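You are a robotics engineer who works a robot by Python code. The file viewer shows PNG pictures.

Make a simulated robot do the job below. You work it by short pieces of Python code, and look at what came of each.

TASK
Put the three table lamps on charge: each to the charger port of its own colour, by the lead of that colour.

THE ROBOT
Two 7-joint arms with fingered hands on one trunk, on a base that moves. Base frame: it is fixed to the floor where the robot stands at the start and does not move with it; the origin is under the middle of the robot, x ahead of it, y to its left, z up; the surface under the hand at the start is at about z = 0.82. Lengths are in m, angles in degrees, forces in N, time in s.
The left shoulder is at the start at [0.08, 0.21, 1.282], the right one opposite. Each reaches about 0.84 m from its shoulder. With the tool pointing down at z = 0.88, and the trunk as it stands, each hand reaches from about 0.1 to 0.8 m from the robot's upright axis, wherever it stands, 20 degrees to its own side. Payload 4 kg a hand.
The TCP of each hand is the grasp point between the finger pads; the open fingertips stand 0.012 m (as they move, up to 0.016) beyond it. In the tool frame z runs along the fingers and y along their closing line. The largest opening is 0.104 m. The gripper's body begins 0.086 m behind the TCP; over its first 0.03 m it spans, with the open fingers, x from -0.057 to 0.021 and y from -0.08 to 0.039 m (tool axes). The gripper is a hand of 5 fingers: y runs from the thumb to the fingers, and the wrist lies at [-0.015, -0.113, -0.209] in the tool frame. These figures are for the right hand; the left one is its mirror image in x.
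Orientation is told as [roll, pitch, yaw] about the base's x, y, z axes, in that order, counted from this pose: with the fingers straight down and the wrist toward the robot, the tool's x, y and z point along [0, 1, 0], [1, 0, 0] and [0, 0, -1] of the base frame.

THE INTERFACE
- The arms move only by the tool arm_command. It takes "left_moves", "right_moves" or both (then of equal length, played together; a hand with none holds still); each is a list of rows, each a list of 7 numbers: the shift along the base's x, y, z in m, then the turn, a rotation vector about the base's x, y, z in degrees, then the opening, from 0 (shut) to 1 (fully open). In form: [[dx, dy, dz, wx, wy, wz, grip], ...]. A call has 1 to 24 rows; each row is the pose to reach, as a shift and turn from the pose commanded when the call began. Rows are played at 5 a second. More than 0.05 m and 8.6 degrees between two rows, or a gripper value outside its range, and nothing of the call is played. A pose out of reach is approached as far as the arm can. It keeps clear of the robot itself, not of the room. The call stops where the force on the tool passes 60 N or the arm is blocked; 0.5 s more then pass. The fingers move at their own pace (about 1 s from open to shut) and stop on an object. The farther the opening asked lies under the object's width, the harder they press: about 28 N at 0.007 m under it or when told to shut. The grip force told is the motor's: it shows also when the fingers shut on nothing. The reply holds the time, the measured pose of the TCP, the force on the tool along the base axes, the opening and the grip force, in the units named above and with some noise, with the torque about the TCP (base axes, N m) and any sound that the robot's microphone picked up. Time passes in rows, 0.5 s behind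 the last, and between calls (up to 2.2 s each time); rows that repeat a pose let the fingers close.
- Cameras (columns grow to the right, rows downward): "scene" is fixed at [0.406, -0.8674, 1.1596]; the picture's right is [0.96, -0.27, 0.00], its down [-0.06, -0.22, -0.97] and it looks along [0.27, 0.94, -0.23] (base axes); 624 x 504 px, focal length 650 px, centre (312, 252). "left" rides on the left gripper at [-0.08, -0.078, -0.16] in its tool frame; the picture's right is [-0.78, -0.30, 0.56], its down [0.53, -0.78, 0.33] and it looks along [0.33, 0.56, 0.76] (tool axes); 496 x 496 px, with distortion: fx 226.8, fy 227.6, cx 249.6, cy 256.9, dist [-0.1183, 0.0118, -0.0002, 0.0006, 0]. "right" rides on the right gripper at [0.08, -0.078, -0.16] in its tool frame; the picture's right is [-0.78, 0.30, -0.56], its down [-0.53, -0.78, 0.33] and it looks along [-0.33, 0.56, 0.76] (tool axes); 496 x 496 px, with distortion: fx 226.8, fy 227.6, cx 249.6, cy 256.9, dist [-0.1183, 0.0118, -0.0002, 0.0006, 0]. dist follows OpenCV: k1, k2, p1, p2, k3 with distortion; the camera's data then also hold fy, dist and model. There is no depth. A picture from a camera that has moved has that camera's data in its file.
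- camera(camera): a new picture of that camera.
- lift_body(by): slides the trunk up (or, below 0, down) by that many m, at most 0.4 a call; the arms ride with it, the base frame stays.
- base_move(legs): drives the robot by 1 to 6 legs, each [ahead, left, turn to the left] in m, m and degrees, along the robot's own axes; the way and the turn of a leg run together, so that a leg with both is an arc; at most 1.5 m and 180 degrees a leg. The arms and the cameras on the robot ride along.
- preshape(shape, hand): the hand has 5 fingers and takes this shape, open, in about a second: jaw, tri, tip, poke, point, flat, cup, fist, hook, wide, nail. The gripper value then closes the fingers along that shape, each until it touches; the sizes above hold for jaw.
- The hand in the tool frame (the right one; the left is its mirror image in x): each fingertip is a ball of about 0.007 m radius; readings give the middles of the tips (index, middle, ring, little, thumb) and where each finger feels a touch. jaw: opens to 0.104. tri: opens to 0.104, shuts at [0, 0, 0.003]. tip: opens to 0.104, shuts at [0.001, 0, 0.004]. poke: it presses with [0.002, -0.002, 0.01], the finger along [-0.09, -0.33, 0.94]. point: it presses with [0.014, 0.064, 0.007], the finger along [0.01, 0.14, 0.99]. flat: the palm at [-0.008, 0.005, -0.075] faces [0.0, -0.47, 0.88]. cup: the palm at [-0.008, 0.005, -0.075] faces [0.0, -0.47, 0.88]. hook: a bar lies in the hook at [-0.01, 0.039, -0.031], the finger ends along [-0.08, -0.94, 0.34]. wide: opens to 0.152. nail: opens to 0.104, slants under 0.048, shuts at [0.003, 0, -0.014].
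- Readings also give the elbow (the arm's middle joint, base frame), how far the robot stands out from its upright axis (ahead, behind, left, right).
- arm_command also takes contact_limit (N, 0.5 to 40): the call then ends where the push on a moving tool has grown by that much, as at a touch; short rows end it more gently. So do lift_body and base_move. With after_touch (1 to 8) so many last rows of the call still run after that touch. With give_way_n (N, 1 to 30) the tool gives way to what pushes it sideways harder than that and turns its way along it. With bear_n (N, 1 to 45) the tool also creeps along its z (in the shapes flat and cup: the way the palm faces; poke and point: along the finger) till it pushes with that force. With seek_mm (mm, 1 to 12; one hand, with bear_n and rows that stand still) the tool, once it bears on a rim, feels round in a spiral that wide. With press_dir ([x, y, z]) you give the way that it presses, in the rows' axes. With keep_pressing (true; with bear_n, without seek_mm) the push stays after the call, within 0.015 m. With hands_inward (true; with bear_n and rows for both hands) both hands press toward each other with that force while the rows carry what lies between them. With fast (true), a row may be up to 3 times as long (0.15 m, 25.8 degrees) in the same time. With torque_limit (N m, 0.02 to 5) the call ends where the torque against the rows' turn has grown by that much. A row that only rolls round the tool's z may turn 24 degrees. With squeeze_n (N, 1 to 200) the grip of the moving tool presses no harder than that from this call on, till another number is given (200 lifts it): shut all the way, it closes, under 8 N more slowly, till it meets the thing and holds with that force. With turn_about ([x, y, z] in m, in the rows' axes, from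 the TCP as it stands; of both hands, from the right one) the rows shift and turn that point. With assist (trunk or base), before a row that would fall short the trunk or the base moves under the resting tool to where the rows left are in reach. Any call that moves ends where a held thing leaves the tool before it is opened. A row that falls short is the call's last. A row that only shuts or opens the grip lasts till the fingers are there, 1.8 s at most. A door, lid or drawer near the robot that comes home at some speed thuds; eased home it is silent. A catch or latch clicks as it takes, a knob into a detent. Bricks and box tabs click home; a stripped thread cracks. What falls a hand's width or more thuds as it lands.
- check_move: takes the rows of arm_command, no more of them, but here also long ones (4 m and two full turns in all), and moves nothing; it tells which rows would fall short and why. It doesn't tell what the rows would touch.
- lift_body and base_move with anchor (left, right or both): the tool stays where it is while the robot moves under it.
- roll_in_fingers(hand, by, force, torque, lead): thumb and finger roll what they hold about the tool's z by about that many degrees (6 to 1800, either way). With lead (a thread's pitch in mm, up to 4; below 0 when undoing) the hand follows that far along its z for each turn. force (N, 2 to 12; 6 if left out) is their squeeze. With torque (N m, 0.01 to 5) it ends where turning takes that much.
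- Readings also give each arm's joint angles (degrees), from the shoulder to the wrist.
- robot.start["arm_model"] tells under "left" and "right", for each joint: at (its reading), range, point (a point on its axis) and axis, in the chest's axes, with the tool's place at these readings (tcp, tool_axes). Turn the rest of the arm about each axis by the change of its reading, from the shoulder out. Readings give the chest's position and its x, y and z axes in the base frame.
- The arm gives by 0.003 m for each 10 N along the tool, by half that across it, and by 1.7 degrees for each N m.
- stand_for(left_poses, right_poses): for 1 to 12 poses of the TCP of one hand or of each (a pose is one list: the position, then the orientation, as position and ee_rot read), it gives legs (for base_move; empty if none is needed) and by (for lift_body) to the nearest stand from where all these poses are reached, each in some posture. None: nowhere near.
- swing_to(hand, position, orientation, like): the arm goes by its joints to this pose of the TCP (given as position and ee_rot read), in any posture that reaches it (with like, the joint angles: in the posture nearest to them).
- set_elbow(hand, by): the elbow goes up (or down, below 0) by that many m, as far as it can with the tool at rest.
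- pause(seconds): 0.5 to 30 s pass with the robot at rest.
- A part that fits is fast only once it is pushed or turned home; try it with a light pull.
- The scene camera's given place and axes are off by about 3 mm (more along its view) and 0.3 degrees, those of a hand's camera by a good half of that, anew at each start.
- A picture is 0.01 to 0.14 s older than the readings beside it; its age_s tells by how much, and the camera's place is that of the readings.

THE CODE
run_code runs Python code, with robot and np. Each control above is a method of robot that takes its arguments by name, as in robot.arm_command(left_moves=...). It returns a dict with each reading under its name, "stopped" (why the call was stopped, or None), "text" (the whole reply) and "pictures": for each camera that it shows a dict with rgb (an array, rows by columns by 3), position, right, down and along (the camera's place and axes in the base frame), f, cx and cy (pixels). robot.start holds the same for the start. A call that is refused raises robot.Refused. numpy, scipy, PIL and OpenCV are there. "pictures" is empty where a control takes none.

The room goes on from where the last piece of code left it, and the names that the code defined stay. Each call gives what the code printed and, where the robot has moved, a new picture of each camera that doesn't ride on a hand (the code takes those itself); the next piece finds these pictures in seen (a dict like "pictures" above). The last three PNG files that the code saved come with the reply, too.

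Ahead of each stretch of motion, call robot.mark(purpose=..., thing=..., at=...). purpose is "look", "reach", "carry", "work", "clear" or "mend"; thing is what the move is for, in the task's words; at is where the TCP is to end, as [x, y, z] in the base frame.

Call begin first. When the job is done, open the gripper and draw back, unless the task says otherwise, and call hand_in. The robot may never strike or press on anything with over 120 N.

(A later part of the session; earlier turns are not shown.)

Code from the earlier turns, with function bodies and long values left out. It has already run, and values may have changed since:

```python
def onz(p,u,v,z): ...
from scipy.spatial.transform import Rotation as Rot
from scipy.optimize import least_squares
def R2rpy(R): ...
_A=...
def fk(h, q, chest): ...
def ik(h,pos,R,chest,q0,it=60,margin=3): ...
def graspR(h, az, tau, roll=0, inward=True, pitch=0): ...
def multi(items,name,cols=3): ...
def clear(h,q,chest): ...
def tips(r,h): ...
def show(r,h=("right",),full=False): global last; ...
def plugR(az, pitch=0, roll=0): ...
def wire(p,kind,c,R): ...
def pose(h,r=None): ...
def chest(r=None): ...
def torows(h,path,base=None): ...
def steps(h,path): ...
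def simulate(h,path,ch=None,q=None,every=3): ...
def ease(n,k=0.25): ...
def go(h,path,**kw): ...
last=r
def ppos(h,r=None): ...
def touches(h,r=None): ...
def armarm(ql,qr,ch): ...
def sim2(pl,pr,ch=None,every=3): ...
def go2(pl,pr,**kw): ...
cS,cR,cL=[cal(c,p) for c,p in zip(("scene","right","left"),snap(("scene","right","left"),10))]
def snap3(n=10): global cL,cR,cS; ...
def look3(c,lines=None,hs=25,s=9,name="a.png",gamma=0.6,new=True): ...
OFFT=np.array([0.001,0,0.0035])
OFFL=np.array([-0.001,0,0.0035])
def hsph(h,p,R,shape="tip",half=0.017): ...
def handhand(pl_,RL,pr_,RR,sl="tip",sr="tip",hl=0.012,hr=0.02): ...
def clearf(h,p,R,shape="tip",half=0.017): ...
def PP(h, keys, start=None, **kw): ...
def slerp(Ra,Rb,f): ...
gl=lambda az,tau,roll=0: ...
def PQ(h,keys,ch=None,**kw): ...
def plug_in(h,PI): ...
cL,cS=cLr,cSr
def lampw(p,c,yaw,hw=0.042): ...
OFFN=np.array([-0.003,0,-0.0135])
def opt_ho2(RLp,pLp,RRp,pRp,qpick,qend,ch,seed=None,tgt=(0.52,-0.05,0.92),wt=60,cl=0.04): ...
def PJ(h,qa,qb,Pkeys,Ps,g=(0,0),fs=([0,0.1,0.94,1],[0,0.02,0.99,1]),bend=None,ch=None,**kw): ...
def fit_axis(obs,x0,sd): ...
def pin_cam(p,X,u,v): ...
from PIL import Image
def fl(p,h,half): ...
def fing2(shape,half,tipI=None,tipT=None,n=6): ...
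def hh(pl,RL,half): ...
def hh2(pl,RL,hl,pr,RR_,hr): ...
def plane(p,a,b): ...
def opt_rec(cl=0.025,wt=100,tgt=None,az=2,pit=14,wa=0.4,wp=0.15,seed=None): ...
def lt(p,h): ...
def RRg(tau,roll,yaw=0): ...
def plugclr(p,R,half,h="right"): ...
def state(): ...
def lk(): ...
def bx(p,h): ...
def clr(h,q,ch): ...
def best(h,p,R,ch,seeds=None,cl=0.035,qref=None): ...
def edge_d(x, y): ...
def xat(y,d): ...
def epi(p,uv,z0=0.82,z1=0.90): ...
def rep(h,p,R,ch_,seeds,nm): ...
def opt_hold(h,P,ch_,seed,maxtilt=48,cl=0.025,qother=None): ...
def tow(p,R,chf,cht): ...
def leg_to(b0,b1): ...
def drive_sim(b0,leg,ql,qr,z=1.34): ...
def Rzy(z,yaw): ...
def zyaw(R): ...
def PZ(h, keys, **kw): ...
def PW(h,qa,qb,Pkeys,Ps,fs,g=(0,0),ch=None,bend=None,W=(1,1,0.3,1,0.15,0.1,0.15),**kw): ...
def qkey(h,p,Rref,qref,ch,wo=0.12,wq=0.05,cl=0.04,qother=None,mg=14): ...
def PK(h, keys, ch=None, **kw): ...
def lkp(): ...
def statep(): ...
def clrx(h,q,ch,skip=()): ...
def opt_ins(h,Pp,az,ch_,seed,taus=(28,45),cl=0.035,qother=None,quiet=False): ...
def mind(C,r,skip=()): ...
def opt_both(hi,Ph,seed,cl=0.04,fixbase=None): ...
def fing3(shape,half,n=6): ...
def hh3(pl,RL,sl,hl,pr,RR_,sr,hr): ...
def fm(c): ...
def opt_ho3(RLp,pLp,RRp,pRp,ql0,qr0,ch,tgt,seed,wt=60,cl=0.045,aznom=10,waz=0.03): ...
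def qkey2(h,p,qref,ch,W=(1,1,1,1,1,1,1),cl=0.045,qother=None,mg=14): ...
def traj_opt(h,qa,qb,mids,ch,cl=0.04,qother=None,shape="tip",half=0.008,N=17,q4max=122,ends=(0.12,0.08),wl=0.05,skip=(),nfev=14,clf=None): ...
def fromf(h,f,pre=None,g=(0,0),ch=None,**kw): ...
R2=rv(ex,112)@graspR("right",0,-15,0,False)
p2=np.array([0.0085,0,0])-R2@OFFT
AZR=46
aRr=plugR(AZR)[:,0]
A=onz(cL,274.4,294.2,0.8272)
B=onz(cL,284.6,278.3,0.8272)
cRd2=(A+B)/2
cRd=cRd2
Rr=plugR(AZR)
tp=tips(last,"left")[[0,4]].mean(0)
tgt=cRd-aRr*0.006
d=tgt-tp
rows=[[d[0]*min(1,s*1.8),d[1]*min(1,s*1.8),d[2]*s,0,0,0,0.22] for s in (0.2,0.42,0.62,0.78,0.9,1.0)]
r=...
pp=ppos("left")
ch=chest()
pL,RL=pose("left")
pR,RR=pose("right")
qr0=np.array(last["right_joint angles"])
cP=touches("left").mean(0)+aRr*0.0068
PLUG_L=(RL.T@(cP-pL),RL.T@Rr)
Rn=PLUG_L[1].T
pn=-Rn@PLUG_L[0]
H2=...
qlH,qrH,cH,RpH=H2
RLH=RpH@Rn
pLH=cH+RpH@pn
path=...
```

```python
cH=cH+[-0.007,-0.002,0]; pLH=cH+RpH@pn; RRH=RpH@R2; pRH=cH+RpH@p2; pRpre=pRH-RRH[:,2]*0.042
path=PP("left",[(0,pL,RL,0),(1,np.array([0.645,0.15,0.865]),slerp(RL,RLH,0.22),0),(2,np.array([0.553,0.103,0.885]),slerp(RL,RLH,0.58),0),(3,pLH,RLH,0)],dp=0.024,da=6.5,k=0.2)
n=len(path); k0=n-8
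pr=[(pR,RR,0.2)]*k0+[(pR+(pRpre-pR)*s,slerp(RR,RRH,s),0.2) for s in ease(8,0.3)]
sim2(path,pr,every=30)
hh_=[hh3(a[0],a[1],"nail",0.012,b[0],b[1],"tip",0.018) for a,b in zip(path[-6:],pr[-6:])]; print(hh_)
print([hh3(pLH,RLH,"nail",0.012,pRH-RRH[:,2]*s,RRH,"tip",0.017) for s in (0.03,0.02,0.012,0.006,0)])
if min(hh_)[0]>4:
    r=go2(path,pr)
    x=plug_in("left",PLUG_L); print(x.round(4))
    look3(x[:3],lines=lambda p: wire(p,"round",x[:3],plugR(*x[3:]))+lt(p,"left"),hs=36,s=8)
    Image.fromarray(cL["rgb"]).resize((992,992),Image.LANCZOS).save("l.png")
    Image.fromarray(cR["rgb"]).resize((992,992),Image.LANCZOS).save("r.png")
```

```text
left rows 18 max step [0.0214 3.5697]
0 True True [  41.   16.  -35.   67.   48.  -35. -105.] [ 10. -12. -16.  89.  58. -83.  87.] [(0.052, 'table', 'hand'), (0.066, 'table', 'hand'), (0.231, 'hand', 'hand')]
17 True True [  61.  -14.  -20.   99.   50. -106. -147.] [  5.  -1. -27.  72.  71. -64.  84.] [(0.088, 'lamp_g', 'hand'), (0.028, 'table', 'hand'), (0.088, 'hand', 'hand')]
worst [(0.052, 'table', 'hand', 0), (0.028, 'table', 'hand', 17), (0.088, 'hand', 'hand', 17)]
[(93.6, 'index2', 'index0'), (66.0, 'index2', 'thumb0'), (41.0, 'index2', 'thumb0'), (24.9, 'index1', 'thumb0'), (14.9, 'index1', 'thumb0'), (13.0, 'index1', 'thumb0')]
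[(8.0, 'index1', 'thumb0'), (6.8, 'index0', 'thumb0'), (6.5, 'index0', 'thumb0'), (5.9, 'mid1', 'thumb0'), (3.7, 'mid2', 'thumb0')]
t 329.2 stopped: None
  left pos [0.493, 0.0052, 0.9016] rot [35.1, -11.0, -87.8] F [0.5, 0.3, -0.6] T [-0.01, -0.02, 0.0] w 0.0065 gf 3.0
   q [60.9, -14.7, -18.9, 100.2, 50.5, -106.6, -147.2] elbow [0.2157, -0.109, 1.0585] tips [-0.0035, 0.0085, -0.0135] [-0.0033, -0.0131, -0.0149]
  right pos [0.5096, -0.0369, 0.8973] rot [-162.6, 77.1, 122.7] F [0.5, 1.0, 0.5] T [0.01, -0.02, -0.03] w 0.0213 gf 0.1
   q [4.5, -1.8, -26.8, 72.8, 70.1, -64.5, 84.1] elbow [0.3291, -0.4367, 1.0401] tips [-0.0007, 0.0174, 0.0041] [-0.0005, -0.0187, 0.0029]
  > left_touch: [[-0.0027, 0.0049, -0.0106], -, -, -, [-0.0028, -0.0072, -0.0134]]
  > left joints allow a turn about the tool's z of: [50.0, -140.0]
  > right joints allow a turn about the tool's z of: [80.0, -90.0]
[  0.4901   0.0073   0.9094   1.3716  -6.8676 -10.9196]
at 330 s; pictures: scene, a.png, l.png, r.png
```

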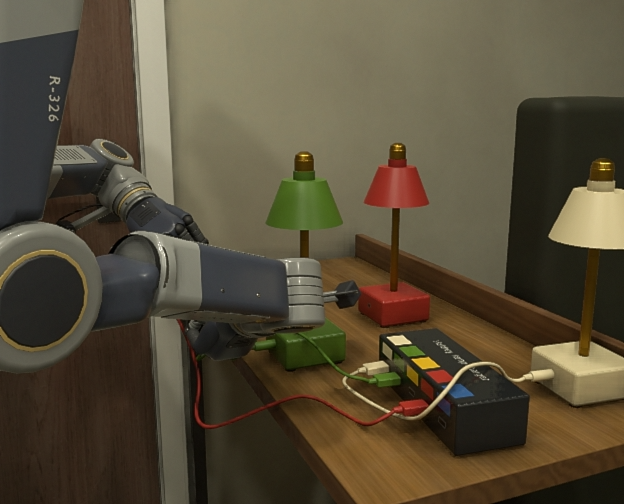

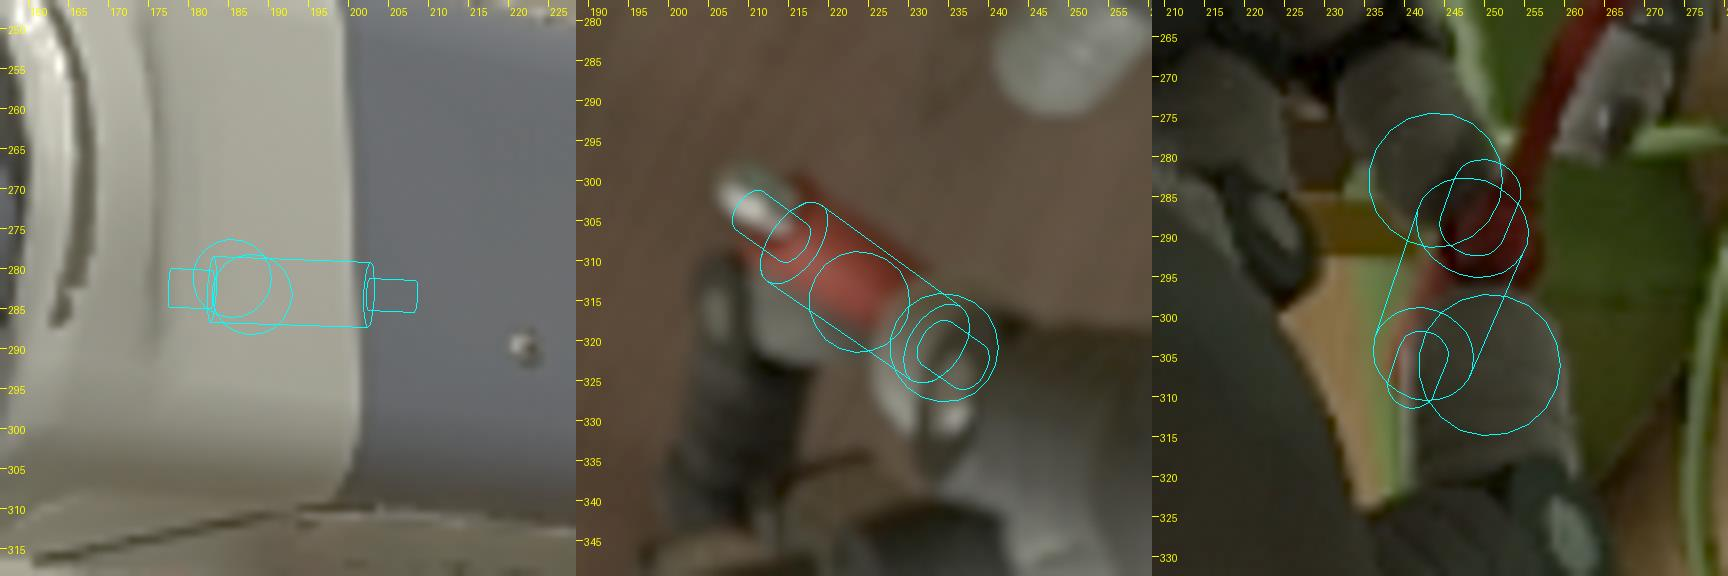

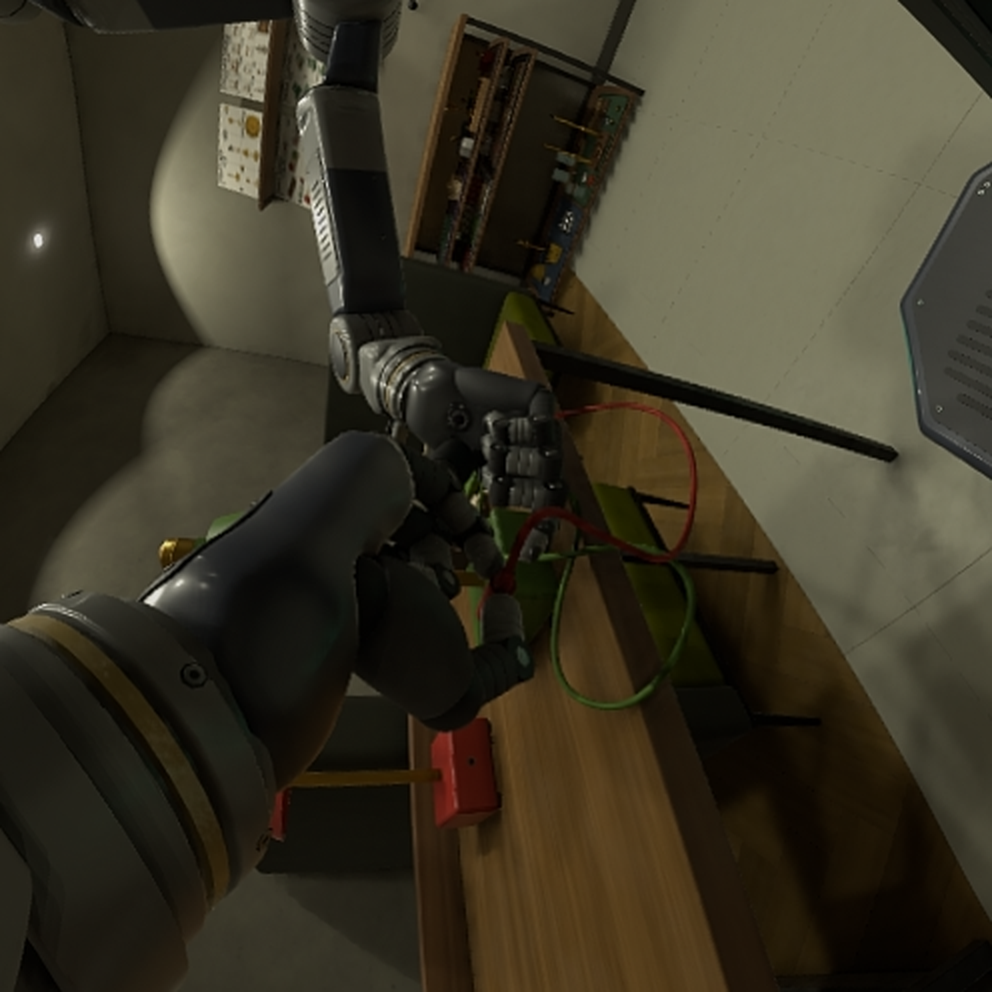

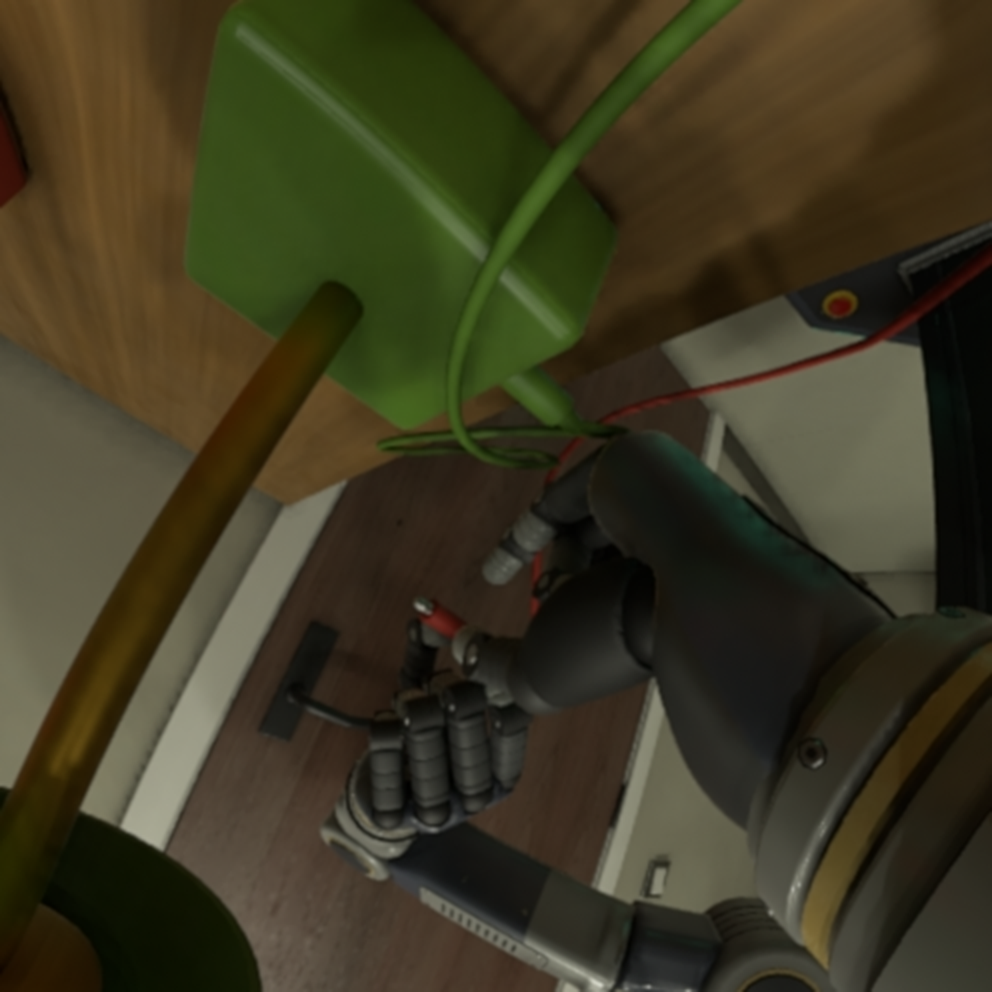

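```python
multi([(cR,(198,290,242,330),14,dict(gamma=0.7,lines=lt(cR,"left")+lt(cR,"right"))),(cL,(228,258,280,325),9,dict(gamma=0.55,lines=lt(cL,"right")))],"a.png",2)
Rx=plugR(*x[3:]); print("left touches in plug frame",((touches("left")-x[:3])@Rx).round(4),((tips(last,"left")[[0,4]]-x[:3])@Rx).round(4))
print("cam dirs in plug frame",[(lambda d:(d/np.linalg.norm(d)).round(2))((x[:3]-np.array(p["position"]))@Rx) for p in (cR,cL)])
pR,RR=pose("right"); print((Rx.T@RR).round(2))
```

```text
left touches in plug frame [[-0.0053 -0.0055 -0.0016]
 [-0.0072  0.0066  0.0004]] [[-0.0079 -0.0091  0.    ]
 [-0.0085  0.0125  0.0012]]
cam dirs in plug frame [array([-0.58,  0.82, -0.01]), array([ 0.86, -0.42, -0.3 ])]
[[ 0.97  0.   -0.25]
 [ 0.23  0.37  0.9 ]
 [ 0.1  -0.93  0.36]]
at 330 s; pictures: a.png
```

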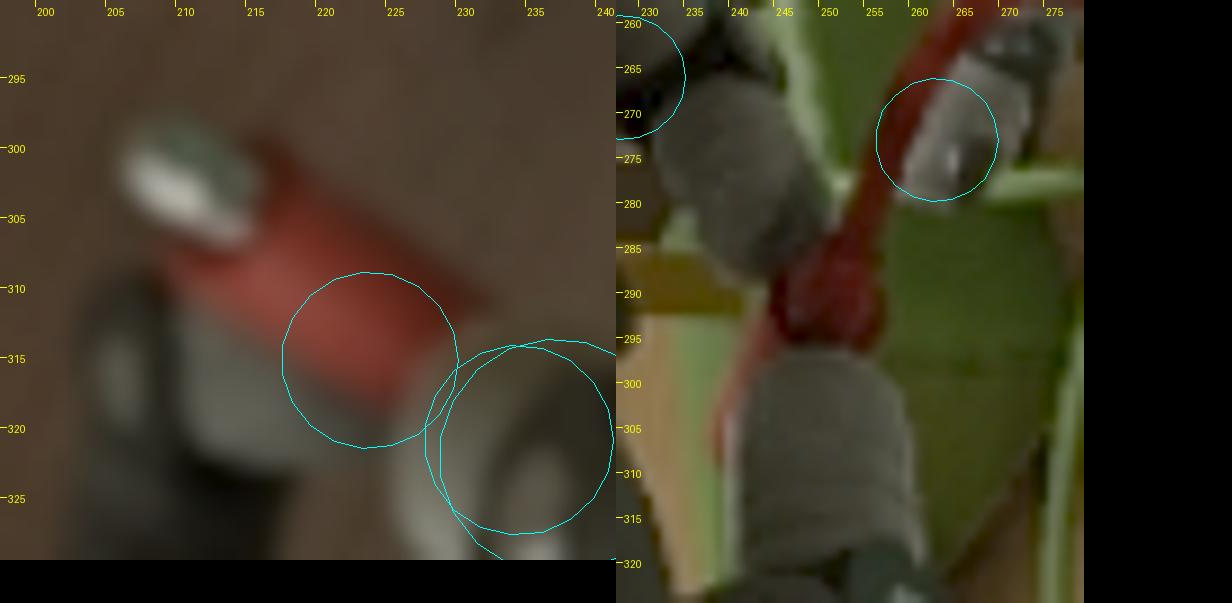

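```python
x0=x.copy(); x0[:3]+=Rx[:,1]*0.0005
xq=fit_axis([(cR,0.0215,208.8,301.3),(cR,0.0135,213.2,304.3),(cR,-0.004,226,313.3),(cL,-0.0135,250.7,291)],x0[:5],[.002,.0007,.002,2,6])
Rq=plugR(xq[3],xq[4],x[5]); cq=xq[:3]; print(((cq-x[:3])@Rx*1000).round(1))
pL,RL=pose("left"); RRg_=Rq@R2; pRg=cq+Rq@np.array([0.0083,0,0])-RRg_@OFFT
print([hh3(pL,RL,"nail",0.011,pR+(pRg-pR)*s,RRg_,"tip",0.018) for s in (0.3,0.5,0.7,0.85,1)], clearf("right",pRg,RRg_))
path=[(pR+(pRg-pR)*s,slerp(RR,RRg_,min(1,1.5*s)),0.2) for s in (0.12,0.32,0.55,0.75,0.9,1.0)]
q=simulate("right",path,every=5)
```

```text
fit [ 0.4926  0.008   0.9073  2.001  -5.5919] res [-0.6 -0.3  0.9  0.6  0.2 -0.2 -0.2  0.2  0.7  0.1 -0.5  0.2  0.1] sd [0.0006 0.0006 0.0002 1.3413 1.055 ] tip [0.514  0.0087 0.9052]
[ 2.8  0.9 -1.7]
[(8.6, 'index1', 'thumb0'), (7.8, 'index0', 'thumb0'), (7.6, 'index0', 'thumb0'), (7.8, 'index0', 'thumb0'), (6.0, 'mid2', 'thumb0')] (0.027, 'lamp_g', 'body')
0 [ 0.509 -0.032  0.898] True [  4.  -1. -27.  72.  71. -64.  84.] [ 0.33 -0.44  1.04] (0.028, 'table', 'hand')
5 [0.501 0.005 0.906] True [ -1.   3. -32.  70.  73. -57.  88.] [ 0.36 -0.43  1.04] (0.028, 'lamp_g', 'hand')
worst (0.028, 'lamp_g', 'hand', 5)
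at 330 s; pictures: none, as the robot has not moved
```

```python
import inspect
print(np.round(np.array(path,dtype=object)[0][0],4) if False else type(path), len(path))
for r in path: print(r if not isinstance(r,tuple) else [np.round(x,4) if isinstance(x,np.ndarray) and x.ndim==1 else (np.round(R2rpy(x),1) if isinstance(x,np.ndarray) else x) for x in r])
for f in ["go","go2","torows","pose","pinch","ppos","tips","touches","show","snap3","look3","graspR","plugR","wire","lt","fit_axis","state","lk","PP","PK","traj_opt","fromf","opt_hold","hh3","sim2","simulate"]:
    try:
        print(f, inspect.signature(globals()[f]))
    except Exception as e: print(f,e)
print(OFFT,OFFL,OFFN)
```

```text
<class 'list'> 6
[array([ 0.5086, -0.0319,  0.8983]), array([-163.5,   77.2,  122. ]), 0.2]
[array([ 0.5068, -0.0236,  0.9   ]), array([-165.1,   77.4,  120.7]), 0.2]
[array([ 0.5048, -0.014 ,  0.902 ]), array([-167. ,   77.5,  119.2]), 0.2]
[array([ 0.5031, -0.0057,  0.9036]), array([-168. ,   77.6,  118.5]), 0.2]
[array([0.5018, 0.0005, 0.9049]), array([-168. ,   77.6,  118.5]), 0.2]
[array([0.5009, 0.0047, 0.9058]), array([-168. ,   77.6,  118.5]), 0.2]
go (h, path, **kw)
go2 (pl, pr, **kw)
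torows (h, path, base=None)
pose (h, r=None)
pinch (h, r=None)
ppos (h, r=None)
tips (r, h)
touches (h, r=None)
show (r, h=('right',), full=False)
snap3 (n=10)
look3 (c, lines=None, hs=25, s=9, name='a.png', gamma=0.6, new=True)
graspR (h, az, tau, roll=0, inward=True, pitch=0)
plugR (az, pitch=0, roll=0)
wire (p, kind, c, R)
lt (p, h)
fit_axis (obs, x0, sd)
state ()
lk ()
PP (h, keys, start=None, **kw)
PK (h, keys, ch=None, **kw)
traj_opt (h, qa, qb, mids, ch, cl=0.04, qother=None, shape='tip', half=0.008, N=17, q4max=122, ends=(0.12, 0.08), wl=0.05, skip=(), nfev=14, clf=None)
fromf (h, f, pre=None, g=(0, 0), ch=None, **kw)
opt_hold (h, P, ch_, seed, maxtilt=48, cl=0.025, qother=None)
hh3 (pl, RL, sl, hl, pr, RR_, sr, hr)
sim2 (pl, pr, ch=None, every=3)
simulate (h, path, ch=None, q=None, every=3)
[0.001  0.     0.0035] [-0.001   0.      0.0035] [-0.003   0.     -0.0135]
at 330 s; pictures: none, as the robot has not moved
```

```python
snap3()
for n,p in (("s",cS),("r",cR),("l",cL)):
    Image.fromarray(p["rgb"]).resize((p["rgb"].shape[1]*2,p["rgb"].shape[0]*2),Image.BICUBIC).save("f_"+n+".jpg")
M=Image.new("RGB",(624+496*2,504))
M.paste(Image.fromarray(cS["rgb"]),(0,0));M.paste(Image.fromarray(cR["rgb"]),(624,0));M.paste(Image.fromarray(cL["rgb"]),(1120,0));M.save("b.png")
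look3(cq,lines=lambda p:wire(p,"round",cq,Rq),new=False,hs=30,s=8)
print(cq,xq,pRg,R2rpy(RRg_)); print(((tips(last,"left")[[0,4]]-cq)@Rq*1000).round(1)); print(last["left_width"],last["left_grip_force"],last["right_width"])
```

```text
[0.4926 0.008  0.9073] [ 0.4926  0.008   0.9073  2.001  -5.5919  0.    ] [0.5009 0.0047 0.9058] [-168.0039   77.6043  118.4543]
[[-10.8 -10.    1.9]
 [-11.2  11.6   3.1]]
0.0065 3.0 0.0213
at 330 s; pictures: b.png, a.png
```

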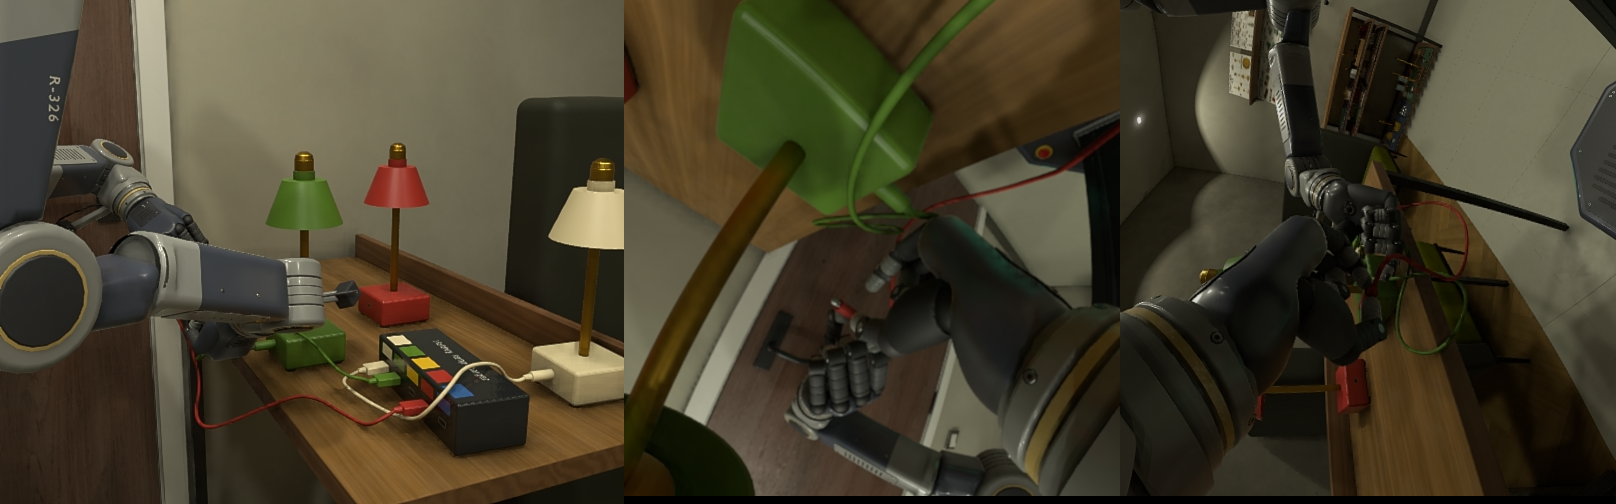

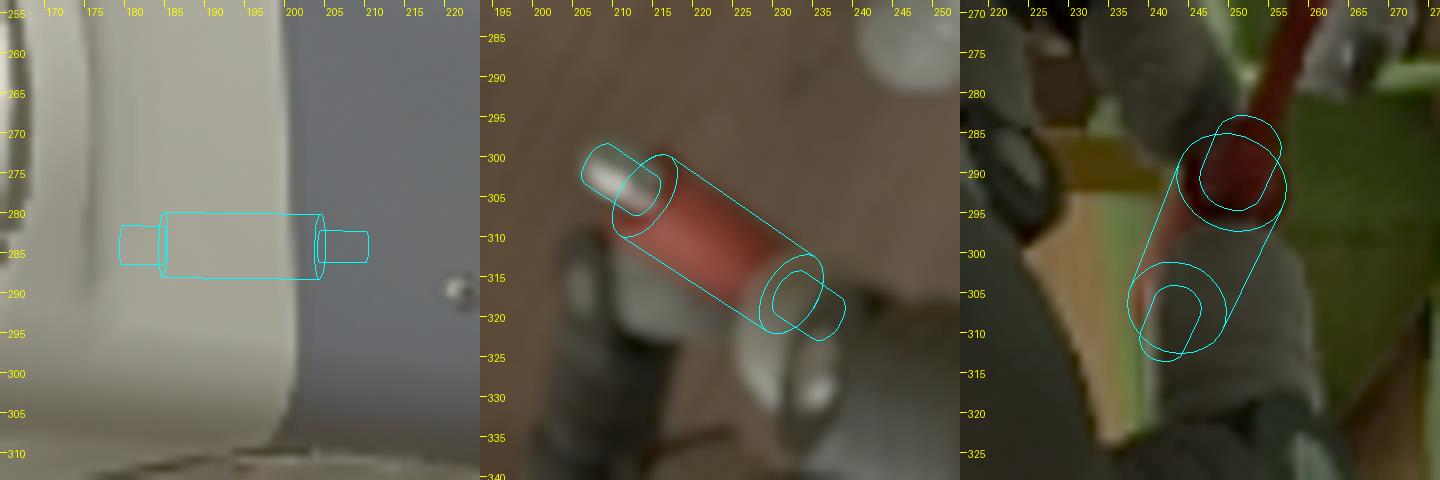

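```python
robot.mark(purpose="reach",thing="red lead's round plug",at=[float(x) for x in pRg])
r=go("right",path,contact_limit=2.5)
print(((tips(last,"right")[[0,4]]-cq)@Rq*1000).round(1), ((tips(last,"left")[[0,4]]-cq)@Rq*1000).round(1))
look3(cq,lines=lambda p:wire(p,"round",cq,Rq)+lt(p,"right"),hs=30,s=8)
look3(cq,hs=30,s=8,name="b.png",new=False)
```

```text
t 332.0 stopped: None
  right pos [0.5012, 0.005, 0.9057] rot [-169.7, 77.5, 116.8] F [-0.5, 0.6, 0.3] T [0.0, 0.01, -0.01] w 0.0213 gf 0.0
   q [-1.0, 2.9, -31.7, 70.6, 72.8, -56.6, 87.7] elbow [0.3568, -0.4328, 1.0409] tips [-0.0007, 0.0174, 0.0041] [-0.0005, -0.0187, 0.0029]
  > left_touch: [[-0.0028, 0.0041, -0.0111], -, -, -, [-0.003, -0.0067, -0.0132]]
  > right joints allow a turn about the tool's z of: [70.0, -40.0]
[[  6.9   7.  -16. ]
 [  7.2  -7.7  17. ]] [[-10.8 -10.    1.9]
 [-11.2  11.6   3.1]]
at 332 s; pictures: scene, a.png, b.png
```

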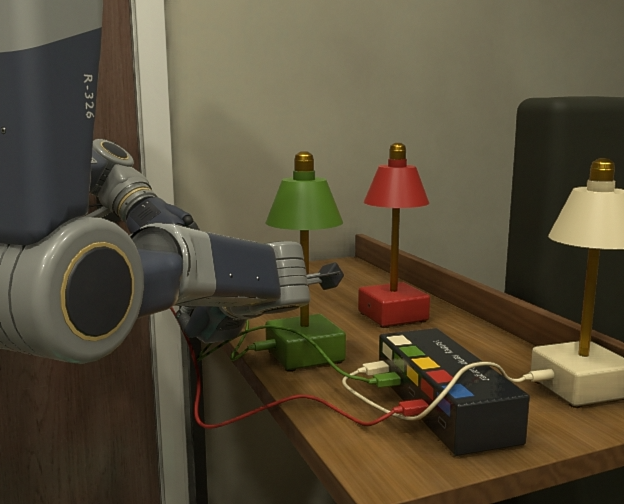

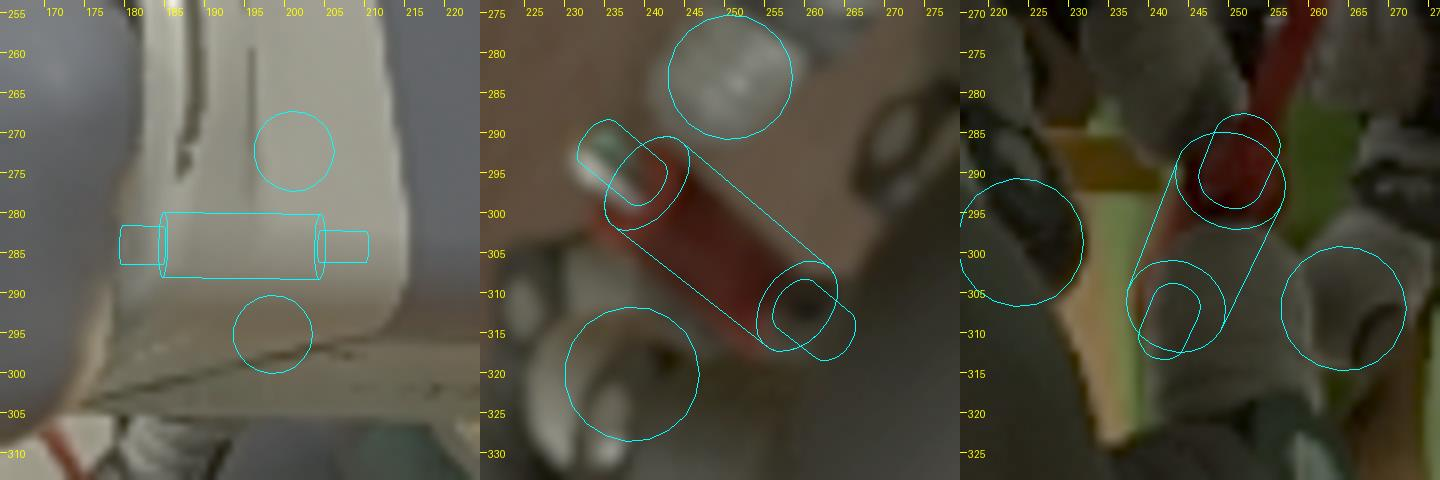

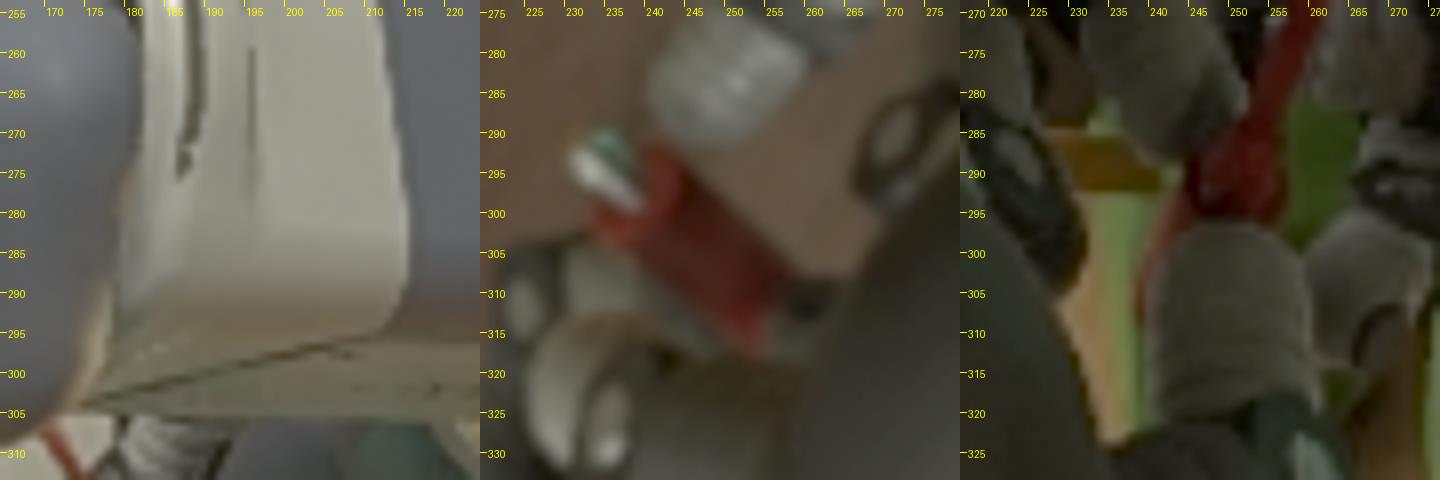

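```python
r=robot.arm_command(right_moves=[[0,0,0,0,0,0,0.0]]*2,squeeze_n=6); show(r,("right","left"))
print("R tips",((tips(last,"right")[[0,4]]-cq)@Rq*1000).round(1).tolist(),"L tips",((tips(last,"left")[[0,4]]-cq)@Rq*1000).round(1).tolist())
print("R touch",((touches("right")-cq)@Rq*1000).round(1).tolist() if len(touches("right")) else None,"L touch",((touches("left")-cq)@Rq*1000).round(1).tolist())
look3(cq,lines=lambda p:wire(p,"round",cq,Rq)+lt(p,"right"),hs=30,s=8)
look3(cq,hs=30,s=8,name="b.png",new=False)
```

```text
t 333.5 stopped: None
  right pos [0.5014, 0.0048, 0.9058] rot [-169.8, 77.5, 116.7] F [-0.8, -0.6, -0.2] T [0.0, 0.01, 0.01] w 0.0081 gf 6.5
   q [-1.0, 2.9, -31.7, 70.6, 72.8, -56.6, 87.7] elbow [0.3568, -0.4328, 1.0409] tips [0.0006, 0.011, 0.0038] [0.0006, -0.0114, 0.0032]
  left pos [0.493, 0.005, 0.9016] rot [35.1, -11.0, -87.8] F [0.4, 0.3, -0.7] T [0.0, 0.03, 0.01] w 0.0069 gf 2.8
   q [60.9, -14.7, -18.9, 100.2, 50.5, -106.6, -147.3] elbow [0.2157, -0.109, 1.0585] tips [-0.0042, 0.0105, -0.0122] [-0.0033, -0.0131, -0.0149]
  > left_touch: [[-0.0031, 0.0051, -0.0111], -, -, -, [-0.003, -0.0067, -0.0125]]
  > right_touch: [[0.0011, 0.0066, 0.0044], -, -, -, [0.0002, -0.0058, 0.0032]]
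  > right joints allow a turn about the tool's z of: [70.0, -40.0]
R tips [[8.4, 4.4, -10.0], [8.4, -4.6, 10.5]] L tips [[-10.5, -12.2, 0.5], [-11.2, 11.4, 3.1]]
R touch [[8.7, 3.4, -5.6], [8.1, -2.6, 5.3]] L touch [[-8.9, -6.8, 0.3], [-9.5, 5.0, 1.5]]
at 334 s; pictures: scene, a.png, b.png
```

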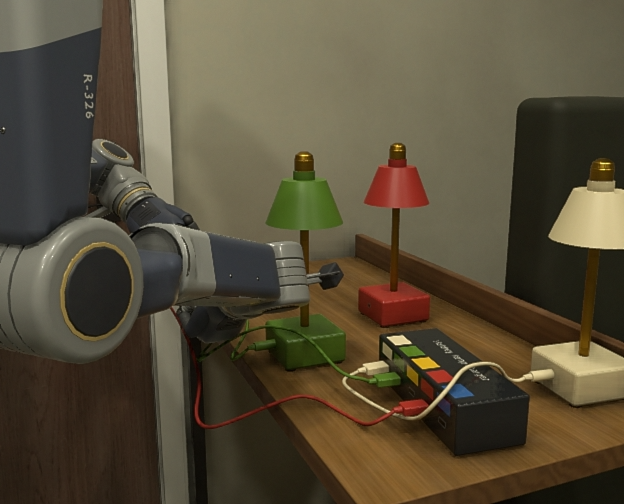

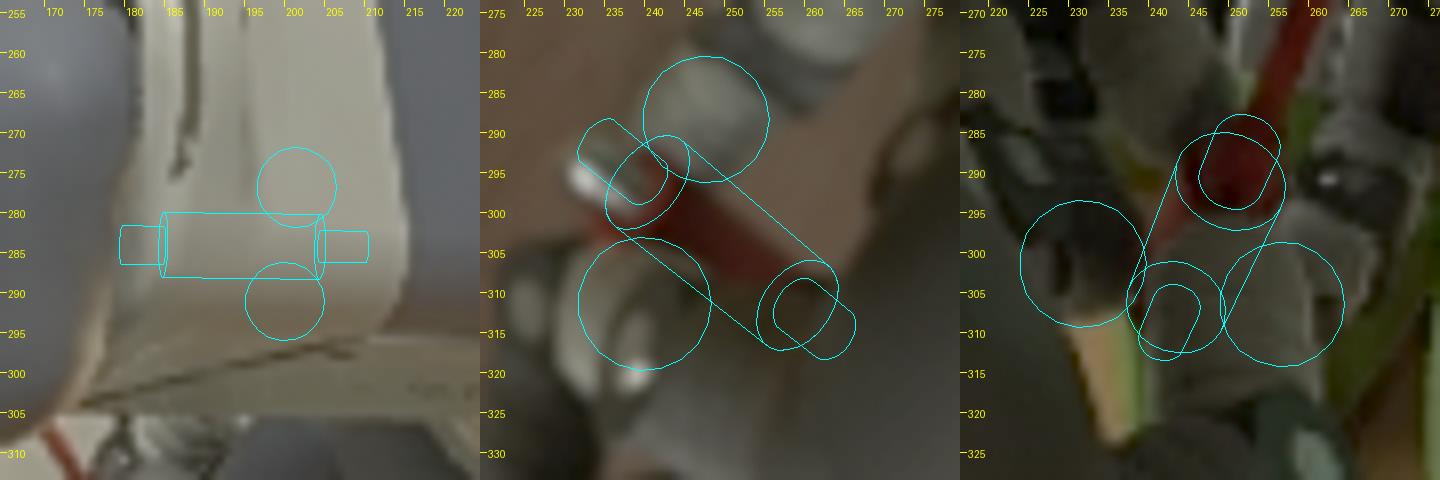

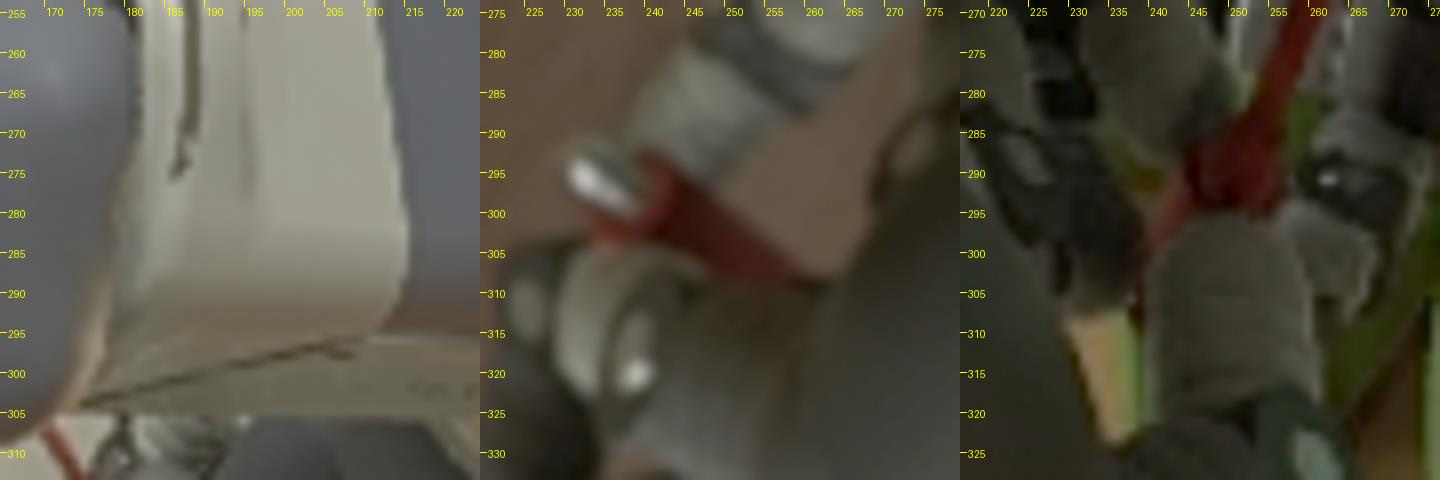

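```python
pl,RL=pose("left"); pr,RR=pose("right")
print("left axes in plug frame\n",(Rq.T@RL).round(2),"\nworld\n",RL.round(2)); print("right axes in plug frame\n",(Rq.T@RR).round(2))
ch=chest(); ql=np.array(last["left_joint angles"]); qr=np.array(last["right_joint angles"])
for d in (0,0.01,0.02,0.03,0.04,0.05,0.06):
    p=pl-RL[:,2]*d; q,ok=ik("left",p,RL,ch,ql)
    print(d,ok,q.round(),clear("left",q,ch),hh3(p,RL,"nail",0.02,pr,RR,"tip",0.011),hh3(p,RL,"tip",0.018,pr,RR,"tip",0.011),hh3(p,RL,"tip",0.059,pr,RR,"tip",0.011),clearf("left",p,RL,"tip",0.059))
```

```text
left axes in plug frame
 [[ 0.76 -0.02  0.65]
 [-0.01 -1.   -0.01]
 [ 0.65  0.   -0.76]] 
world
 [[ 0.81  0.04  0.58]
 [ 0.14 -0.98 -0.13]
 [ 0.56  0.19 -0.8 ]]
right axes in plug frame
 [[ 0.97  0.01 -0.26]
 [ 0.24  0.38  0.89]
 [ 0.1  -0.93  0.36]]
0 True [  61.  -14.  -19.  100.   50. -106. -147.] (0.088, 'lamp_g', 'hand') (6.1, 'index1', 'ring2') (-1.5, 'thumb0', 'index0') (-5.8, 'index0', 'ring2') (0.069, 'table', 'thumb0')
0.01 True [  61.  -15.  -19.  101.   51. -108. -146.] (0.092, 'lamp_g', 'hand') (13.1, 'index0', 'thumb0') (4.5, 'thumb0', 'index0') (1.5, 'index0', 'ring2') (0.079, 'table', 'thumb0')
0.02 True [  61.  -15.  -18.  103.   51. -110. -146.] (0.097, 'lamp_g', 'hand') (20.2, 'index0', 'thumb0') (7.0, 'index0', 'thumb0') (10.7, 'index0', 'ring2') (0.089, 'table', 'thumb0')
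0.03 True [  62.  -16.  -17.  105.   51. -112. -146.] (0.103, 'lamp_g', 'hand') (28.5, 'index0', 'thumb0') (13.0, 'index0', 'thumb0') (19.3, 'index0', 'thumb1') (0.099, 'table', 'thumb0')
0.04 True [  54.  -15.  -10.  107.   54. -112. -144.] (0.109, 'lamp_g', 'hand') (37.3, 'index0', 'thumb0') (20.8, 'index0', 'thumb0') (25.7, 'index0', 'thumb1') (0.108, 'lamp_g', 'lit1')
0.05 True [  46.  -15.   -2.  109.   56. -112. -142.] (0.114, 'lamp_g', 'hand') (46.5, 'index0', 'thumb0') (29.4, 'index0', 'thumb0') (33.3, 'index0', 'thumb1') (0.113, 'lamp_g', 'ring1')
0.06 True [  38.  -15.    5.  110.   59. -112. -140.] (0.12, 'lamp_g', 'hand') (55.9, 'index0', 'thumb0') (38.5, 'index0', 'thumb0') (41.5, 'index0', 'thumb1') (0.117, 'lamp_g', 'index0')
at 334 s; pictures: none, as the robot has not moved
```

```python
print(_A["left"]["rng"].round())
aq=Rq[:,0]
def Lg(tau,roll,az=2.0,pitch=-5.6): 
    R0=graspR("left",0,tau,roll); return plugR(az,pitch)@R0
print((Rq.T@Lg(35,0)).round(2))
Pg=cq+aq*-0.0075
for tau in (35,30):
  for roll in (-30,-20,-10,0,10):
    R=Lg(tau,roll); out=[]
    for d in (0,0.04):
        p=Pg-R@OFFL-R[:,2]*d; q,ok=ik("left",p,R,ch,ql)
        out+=[ok,q.round().astype(int).tolist(),hh3(p,R,"tip",0.018 if d==0 else 0.059,pr,RR,"tip",0.011)]
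    print(tau,roll,*out)
```

```text
[[-107.  107.]
 [ -66.  124.]
 [-147.  147.]
 [   2.  147.]
 [-164.  164.]
 [-115.  115.]
 [-172.  172.]]
[[ 0.82 -0.    0.57]
 [-0.11 -0.98  0.16]
 [ 0.56 -0.19 -0.8 ]]
35 -30 True [26, -6, 15, 87, 68, -112, -134] (3.2, 'index0', 'thumb0') True [-18, -11, 56, 92, 78, -112, -128] (41.3, 'index0', 'thumb1')
35 -20 True [58, -9, -16, 95, 57, -112, -137] (4.4, 'index0', 'thumb0') True [8, -10, 31, 101, 67, -112, -129] (36.6, 'index0', 'thumb1')
35 -10 True [60, -13, -21, 103, 48, -109, -139] (5.9, 'index0', 'thumb0') True [37, -13, 2, 110, 55, -112, -133] (33.3, 'index0', 'thumb1')
35 0 True [57, -17, -22, 109, 39, -104, -141] (7.6, 'index0', 'thumb0') True [58, -18, -20, 117, 40, -111, -140] (31.3, 'index0', 'lit2')
35 10 True [53, -21, -25, 115, 29, -98, -143] (9.3, 'index0', 'mid2') True [53, -24, -23, 123, 29, -104, -142] (21.3, 'index0', 'lit2')
30 -30 True [-7, -4, 43, 86, 68, -112, -128] (3.2, 'index0', 'thumb0') True [-39, -11, 73, 91, 78, -112, -122] (40.0, 'index0', 'thumb1')
30 -20 True [46, -6, -9, 94, 57, -112, -131] (4.4, 'index0', 'thumb0') True [-14, -9, 48, 100, 67, -112, -123] (34.9, 'index0', 'thumb1')
30 -10 True [59, -10, -23, 102, 47, -110, -133] (5.9, 'index0', 'thumb0') True [21, -9, 13, 109, 55, -112, -125] (31.1, 'index0', 'thumb1')
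30 0 True [55, -14, -25, 109, 37, -105, -134] (7.6, 'index0', 'thumb0') True [54, -14, -22, 116, 39, -112, -131] (29.1, 'index0', 'thumb1')
30 10 True [52, -18, -28, 114, 27, -100, -135] (7.1, 'ring1', 'thumb1') True [52, -20, -27, 122, 27, -106, -133] (22.0, 'index0', 'lit2')
at 334 s; pictures: none, as the robot has not moved
```

```python
def hhv(pl_,RL_,sl,hl,pr_,RR2,sr,hr):
    S,N=fing3(sl,hl); S=S.copy(); S[:,0]*=-1; C=pl_+S[:,:3]@RL_.T
    S2,N2=fing3(sr,hr); C2=pr_+S2[:,:3]@RR2.T
    D=np.linalg.norm(C[:,None]-C2[None],axis=2)-S[:,3][:,None]-S2[:,3][None]
    # plug + cord start
    Pl=np.array([cq+aq*s for s in np.linspace(-0.03,0.02,8)]); Dp=np.linalg.norm(C[:,None]-Pl[None],axis=2)-S[:,3][:,None]-0.0055
    return D.min(),Dp.min()
Rg5=Lg(35,4); pg5=Pg-Rg5@OFFL
def res(q):
    p,R,_,_=fk("left",q,ch)
    a=[hhv(p,R,s,h_,pr,RR,"tip",0.011) for s,h_ in (("tip",0.059),("tip",0.035),("tip",0.018),("nail",0.035),("nail",0.018))]
    o=[800*max(0,0.018-x[0]) for x in a]+[800*max(0,0.016-x[1]) for x in a]
    return np.r_[o,0.5*max(0,-103-q[5]),0.5*max(0,q[3]-118),60*(p-pg5),0.15*Rot.from_matrix(R@Rg5.T).as_rotvec(degrees=True),0.03*(q-ql),400*max(0,0.04-armarm(q,qr,ch)[0])]
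s=least_squares(res,ik("left",pg5-Rg5[:,2]*0.035,Rg5,ch,ql)[0],x_scale=10,max_nfev=40); qb=s.x; pb,Rb,_,_=fk("left",qb,ch)
print(s.cost,qb.round(),pb.round(4),((pb-pl)@Rq*1000).round(1),(Rq.T@Rb).round(2),[np.round(hhv(pb,Rb,s_,h_,pr,RR,"tip",0.011),4) for s_,h_ in (("tip",0.059),("tip",0.018),("nail",0.018))],armarm(qb,qr,ch),Rot.from_matrix(Rb@RL.T).magnitude()*57.3)
for s_ in np.linspace(0,1,6):
    p=pl+(pb-pl)*s_; R=slerp(RL,Rb,s_); print(round(s_,1),hh3(p,R,"nail",0.018,pr,RR,"tip",0.011))
```

```text
1.9430249216089772 [  55.  -22.  -20.  118.   37. -104. -141.] [0.4733 0.0018 0.9373] [-23.1  -8.8  32.5] [[ 0.8   0.04  0.59]
 [-0.1  -0.97  0.21]
 [ 0.59 -0.23 -0.78]] [array([0.0178, 0.046 ]), array([0.0179, 0.016 ]), array([0.0313, 0.0284])] (0.065, 'hand', 'hand') 14.529222458829578
0.0 (6.4, 'index1', 'ring2')
0.2 (11.1, 'index0', 'thumb0')
0.4 (15.8, 'index0', 'thumb0')
0.6 (21.3, 'index0', 'thumb0')
0.8 (26.4, 'index1', 'thumb1')
1.0 (31.3, 'index1', 'thumb1')
at 334 s; pictures: none, as the robot has not moved
```

```python
robot.mark(purpose="clear",thing="red lead's round plug",at=[float(x) for x in pb])
path=[(pl,RL,0.17)]+[(pl+(pb-pl)*s_,slerp(RL,Rb,s_),0.17) for s_ in (0.12,0.35,0.65,0.88,1.0)]
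print(steps("left",path))
r=go("left",path); show(r,("right",))
print("R touch",((touches("right")-cq)@Rq*1000).round(1).tolist() if len(touches("right")) else None)
look3(cq,lines=lambda p:wire(p,"round",cq,Rq)+lt(p,"right"),hs=30,s=8)
look3(cq,hs=30,s=8,name="b.png",new=False)
```

```text
[0.0123 4.3584]
t 335.8 stopped: None
  left pos [0.4738, 0.0018, 0.9377] rot [31.1, 2.6, -85.8] F [-0.6, 0.0, 0.1] T [0.0, 0.01, 0.0] w 0.0179 gf 0.1
   q [56.0, -22.4, -19.9, 118.6, 37.6, -104.6, -141.5] elbow [0.197, -0.1415, 1.0703] tips [-0.0032, 0.0164, -0.0143] [-0.0018, -0.0167, -0.0156]
  > right_touch: [[0.0009, 0.0057, 0.0036], -, -, -, [0.0003, -0.0063, 0.0042]]
  > left joints allow a turn about the tool's z of: [60.0, -110.0]
t 335.8 stopped: None
  right pos [0.5016, 0.0046, 0.9057] rot [-169.8, 77.5, 116.7] F [0.4, -0.3, 0.4] T [0.0, 0.0, 0.0] w 0.0079 gf 6.0
   q [-1.0, 2.9, -31.7, 70.5, 72.8, -56.7, 87.7] elbow [0.3568, -0.4328, 1.0409] tips [0.0006, 0.011, 0.0038] [0.0006, -0.0114, 0.0032]
  > right_touch: [[0.0009, 0.0057, 0.0036], -, -, -, [0.0003, -0.0063, 0.0042]]
  > left joints allow a turn about the tool's z of: [60.0, -110.0]
R touch [[8.9, 2.1, -5.2], [8.1, -2.0, 6.0]]
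at 336 s; pictures: scene, a.png, b.png
```

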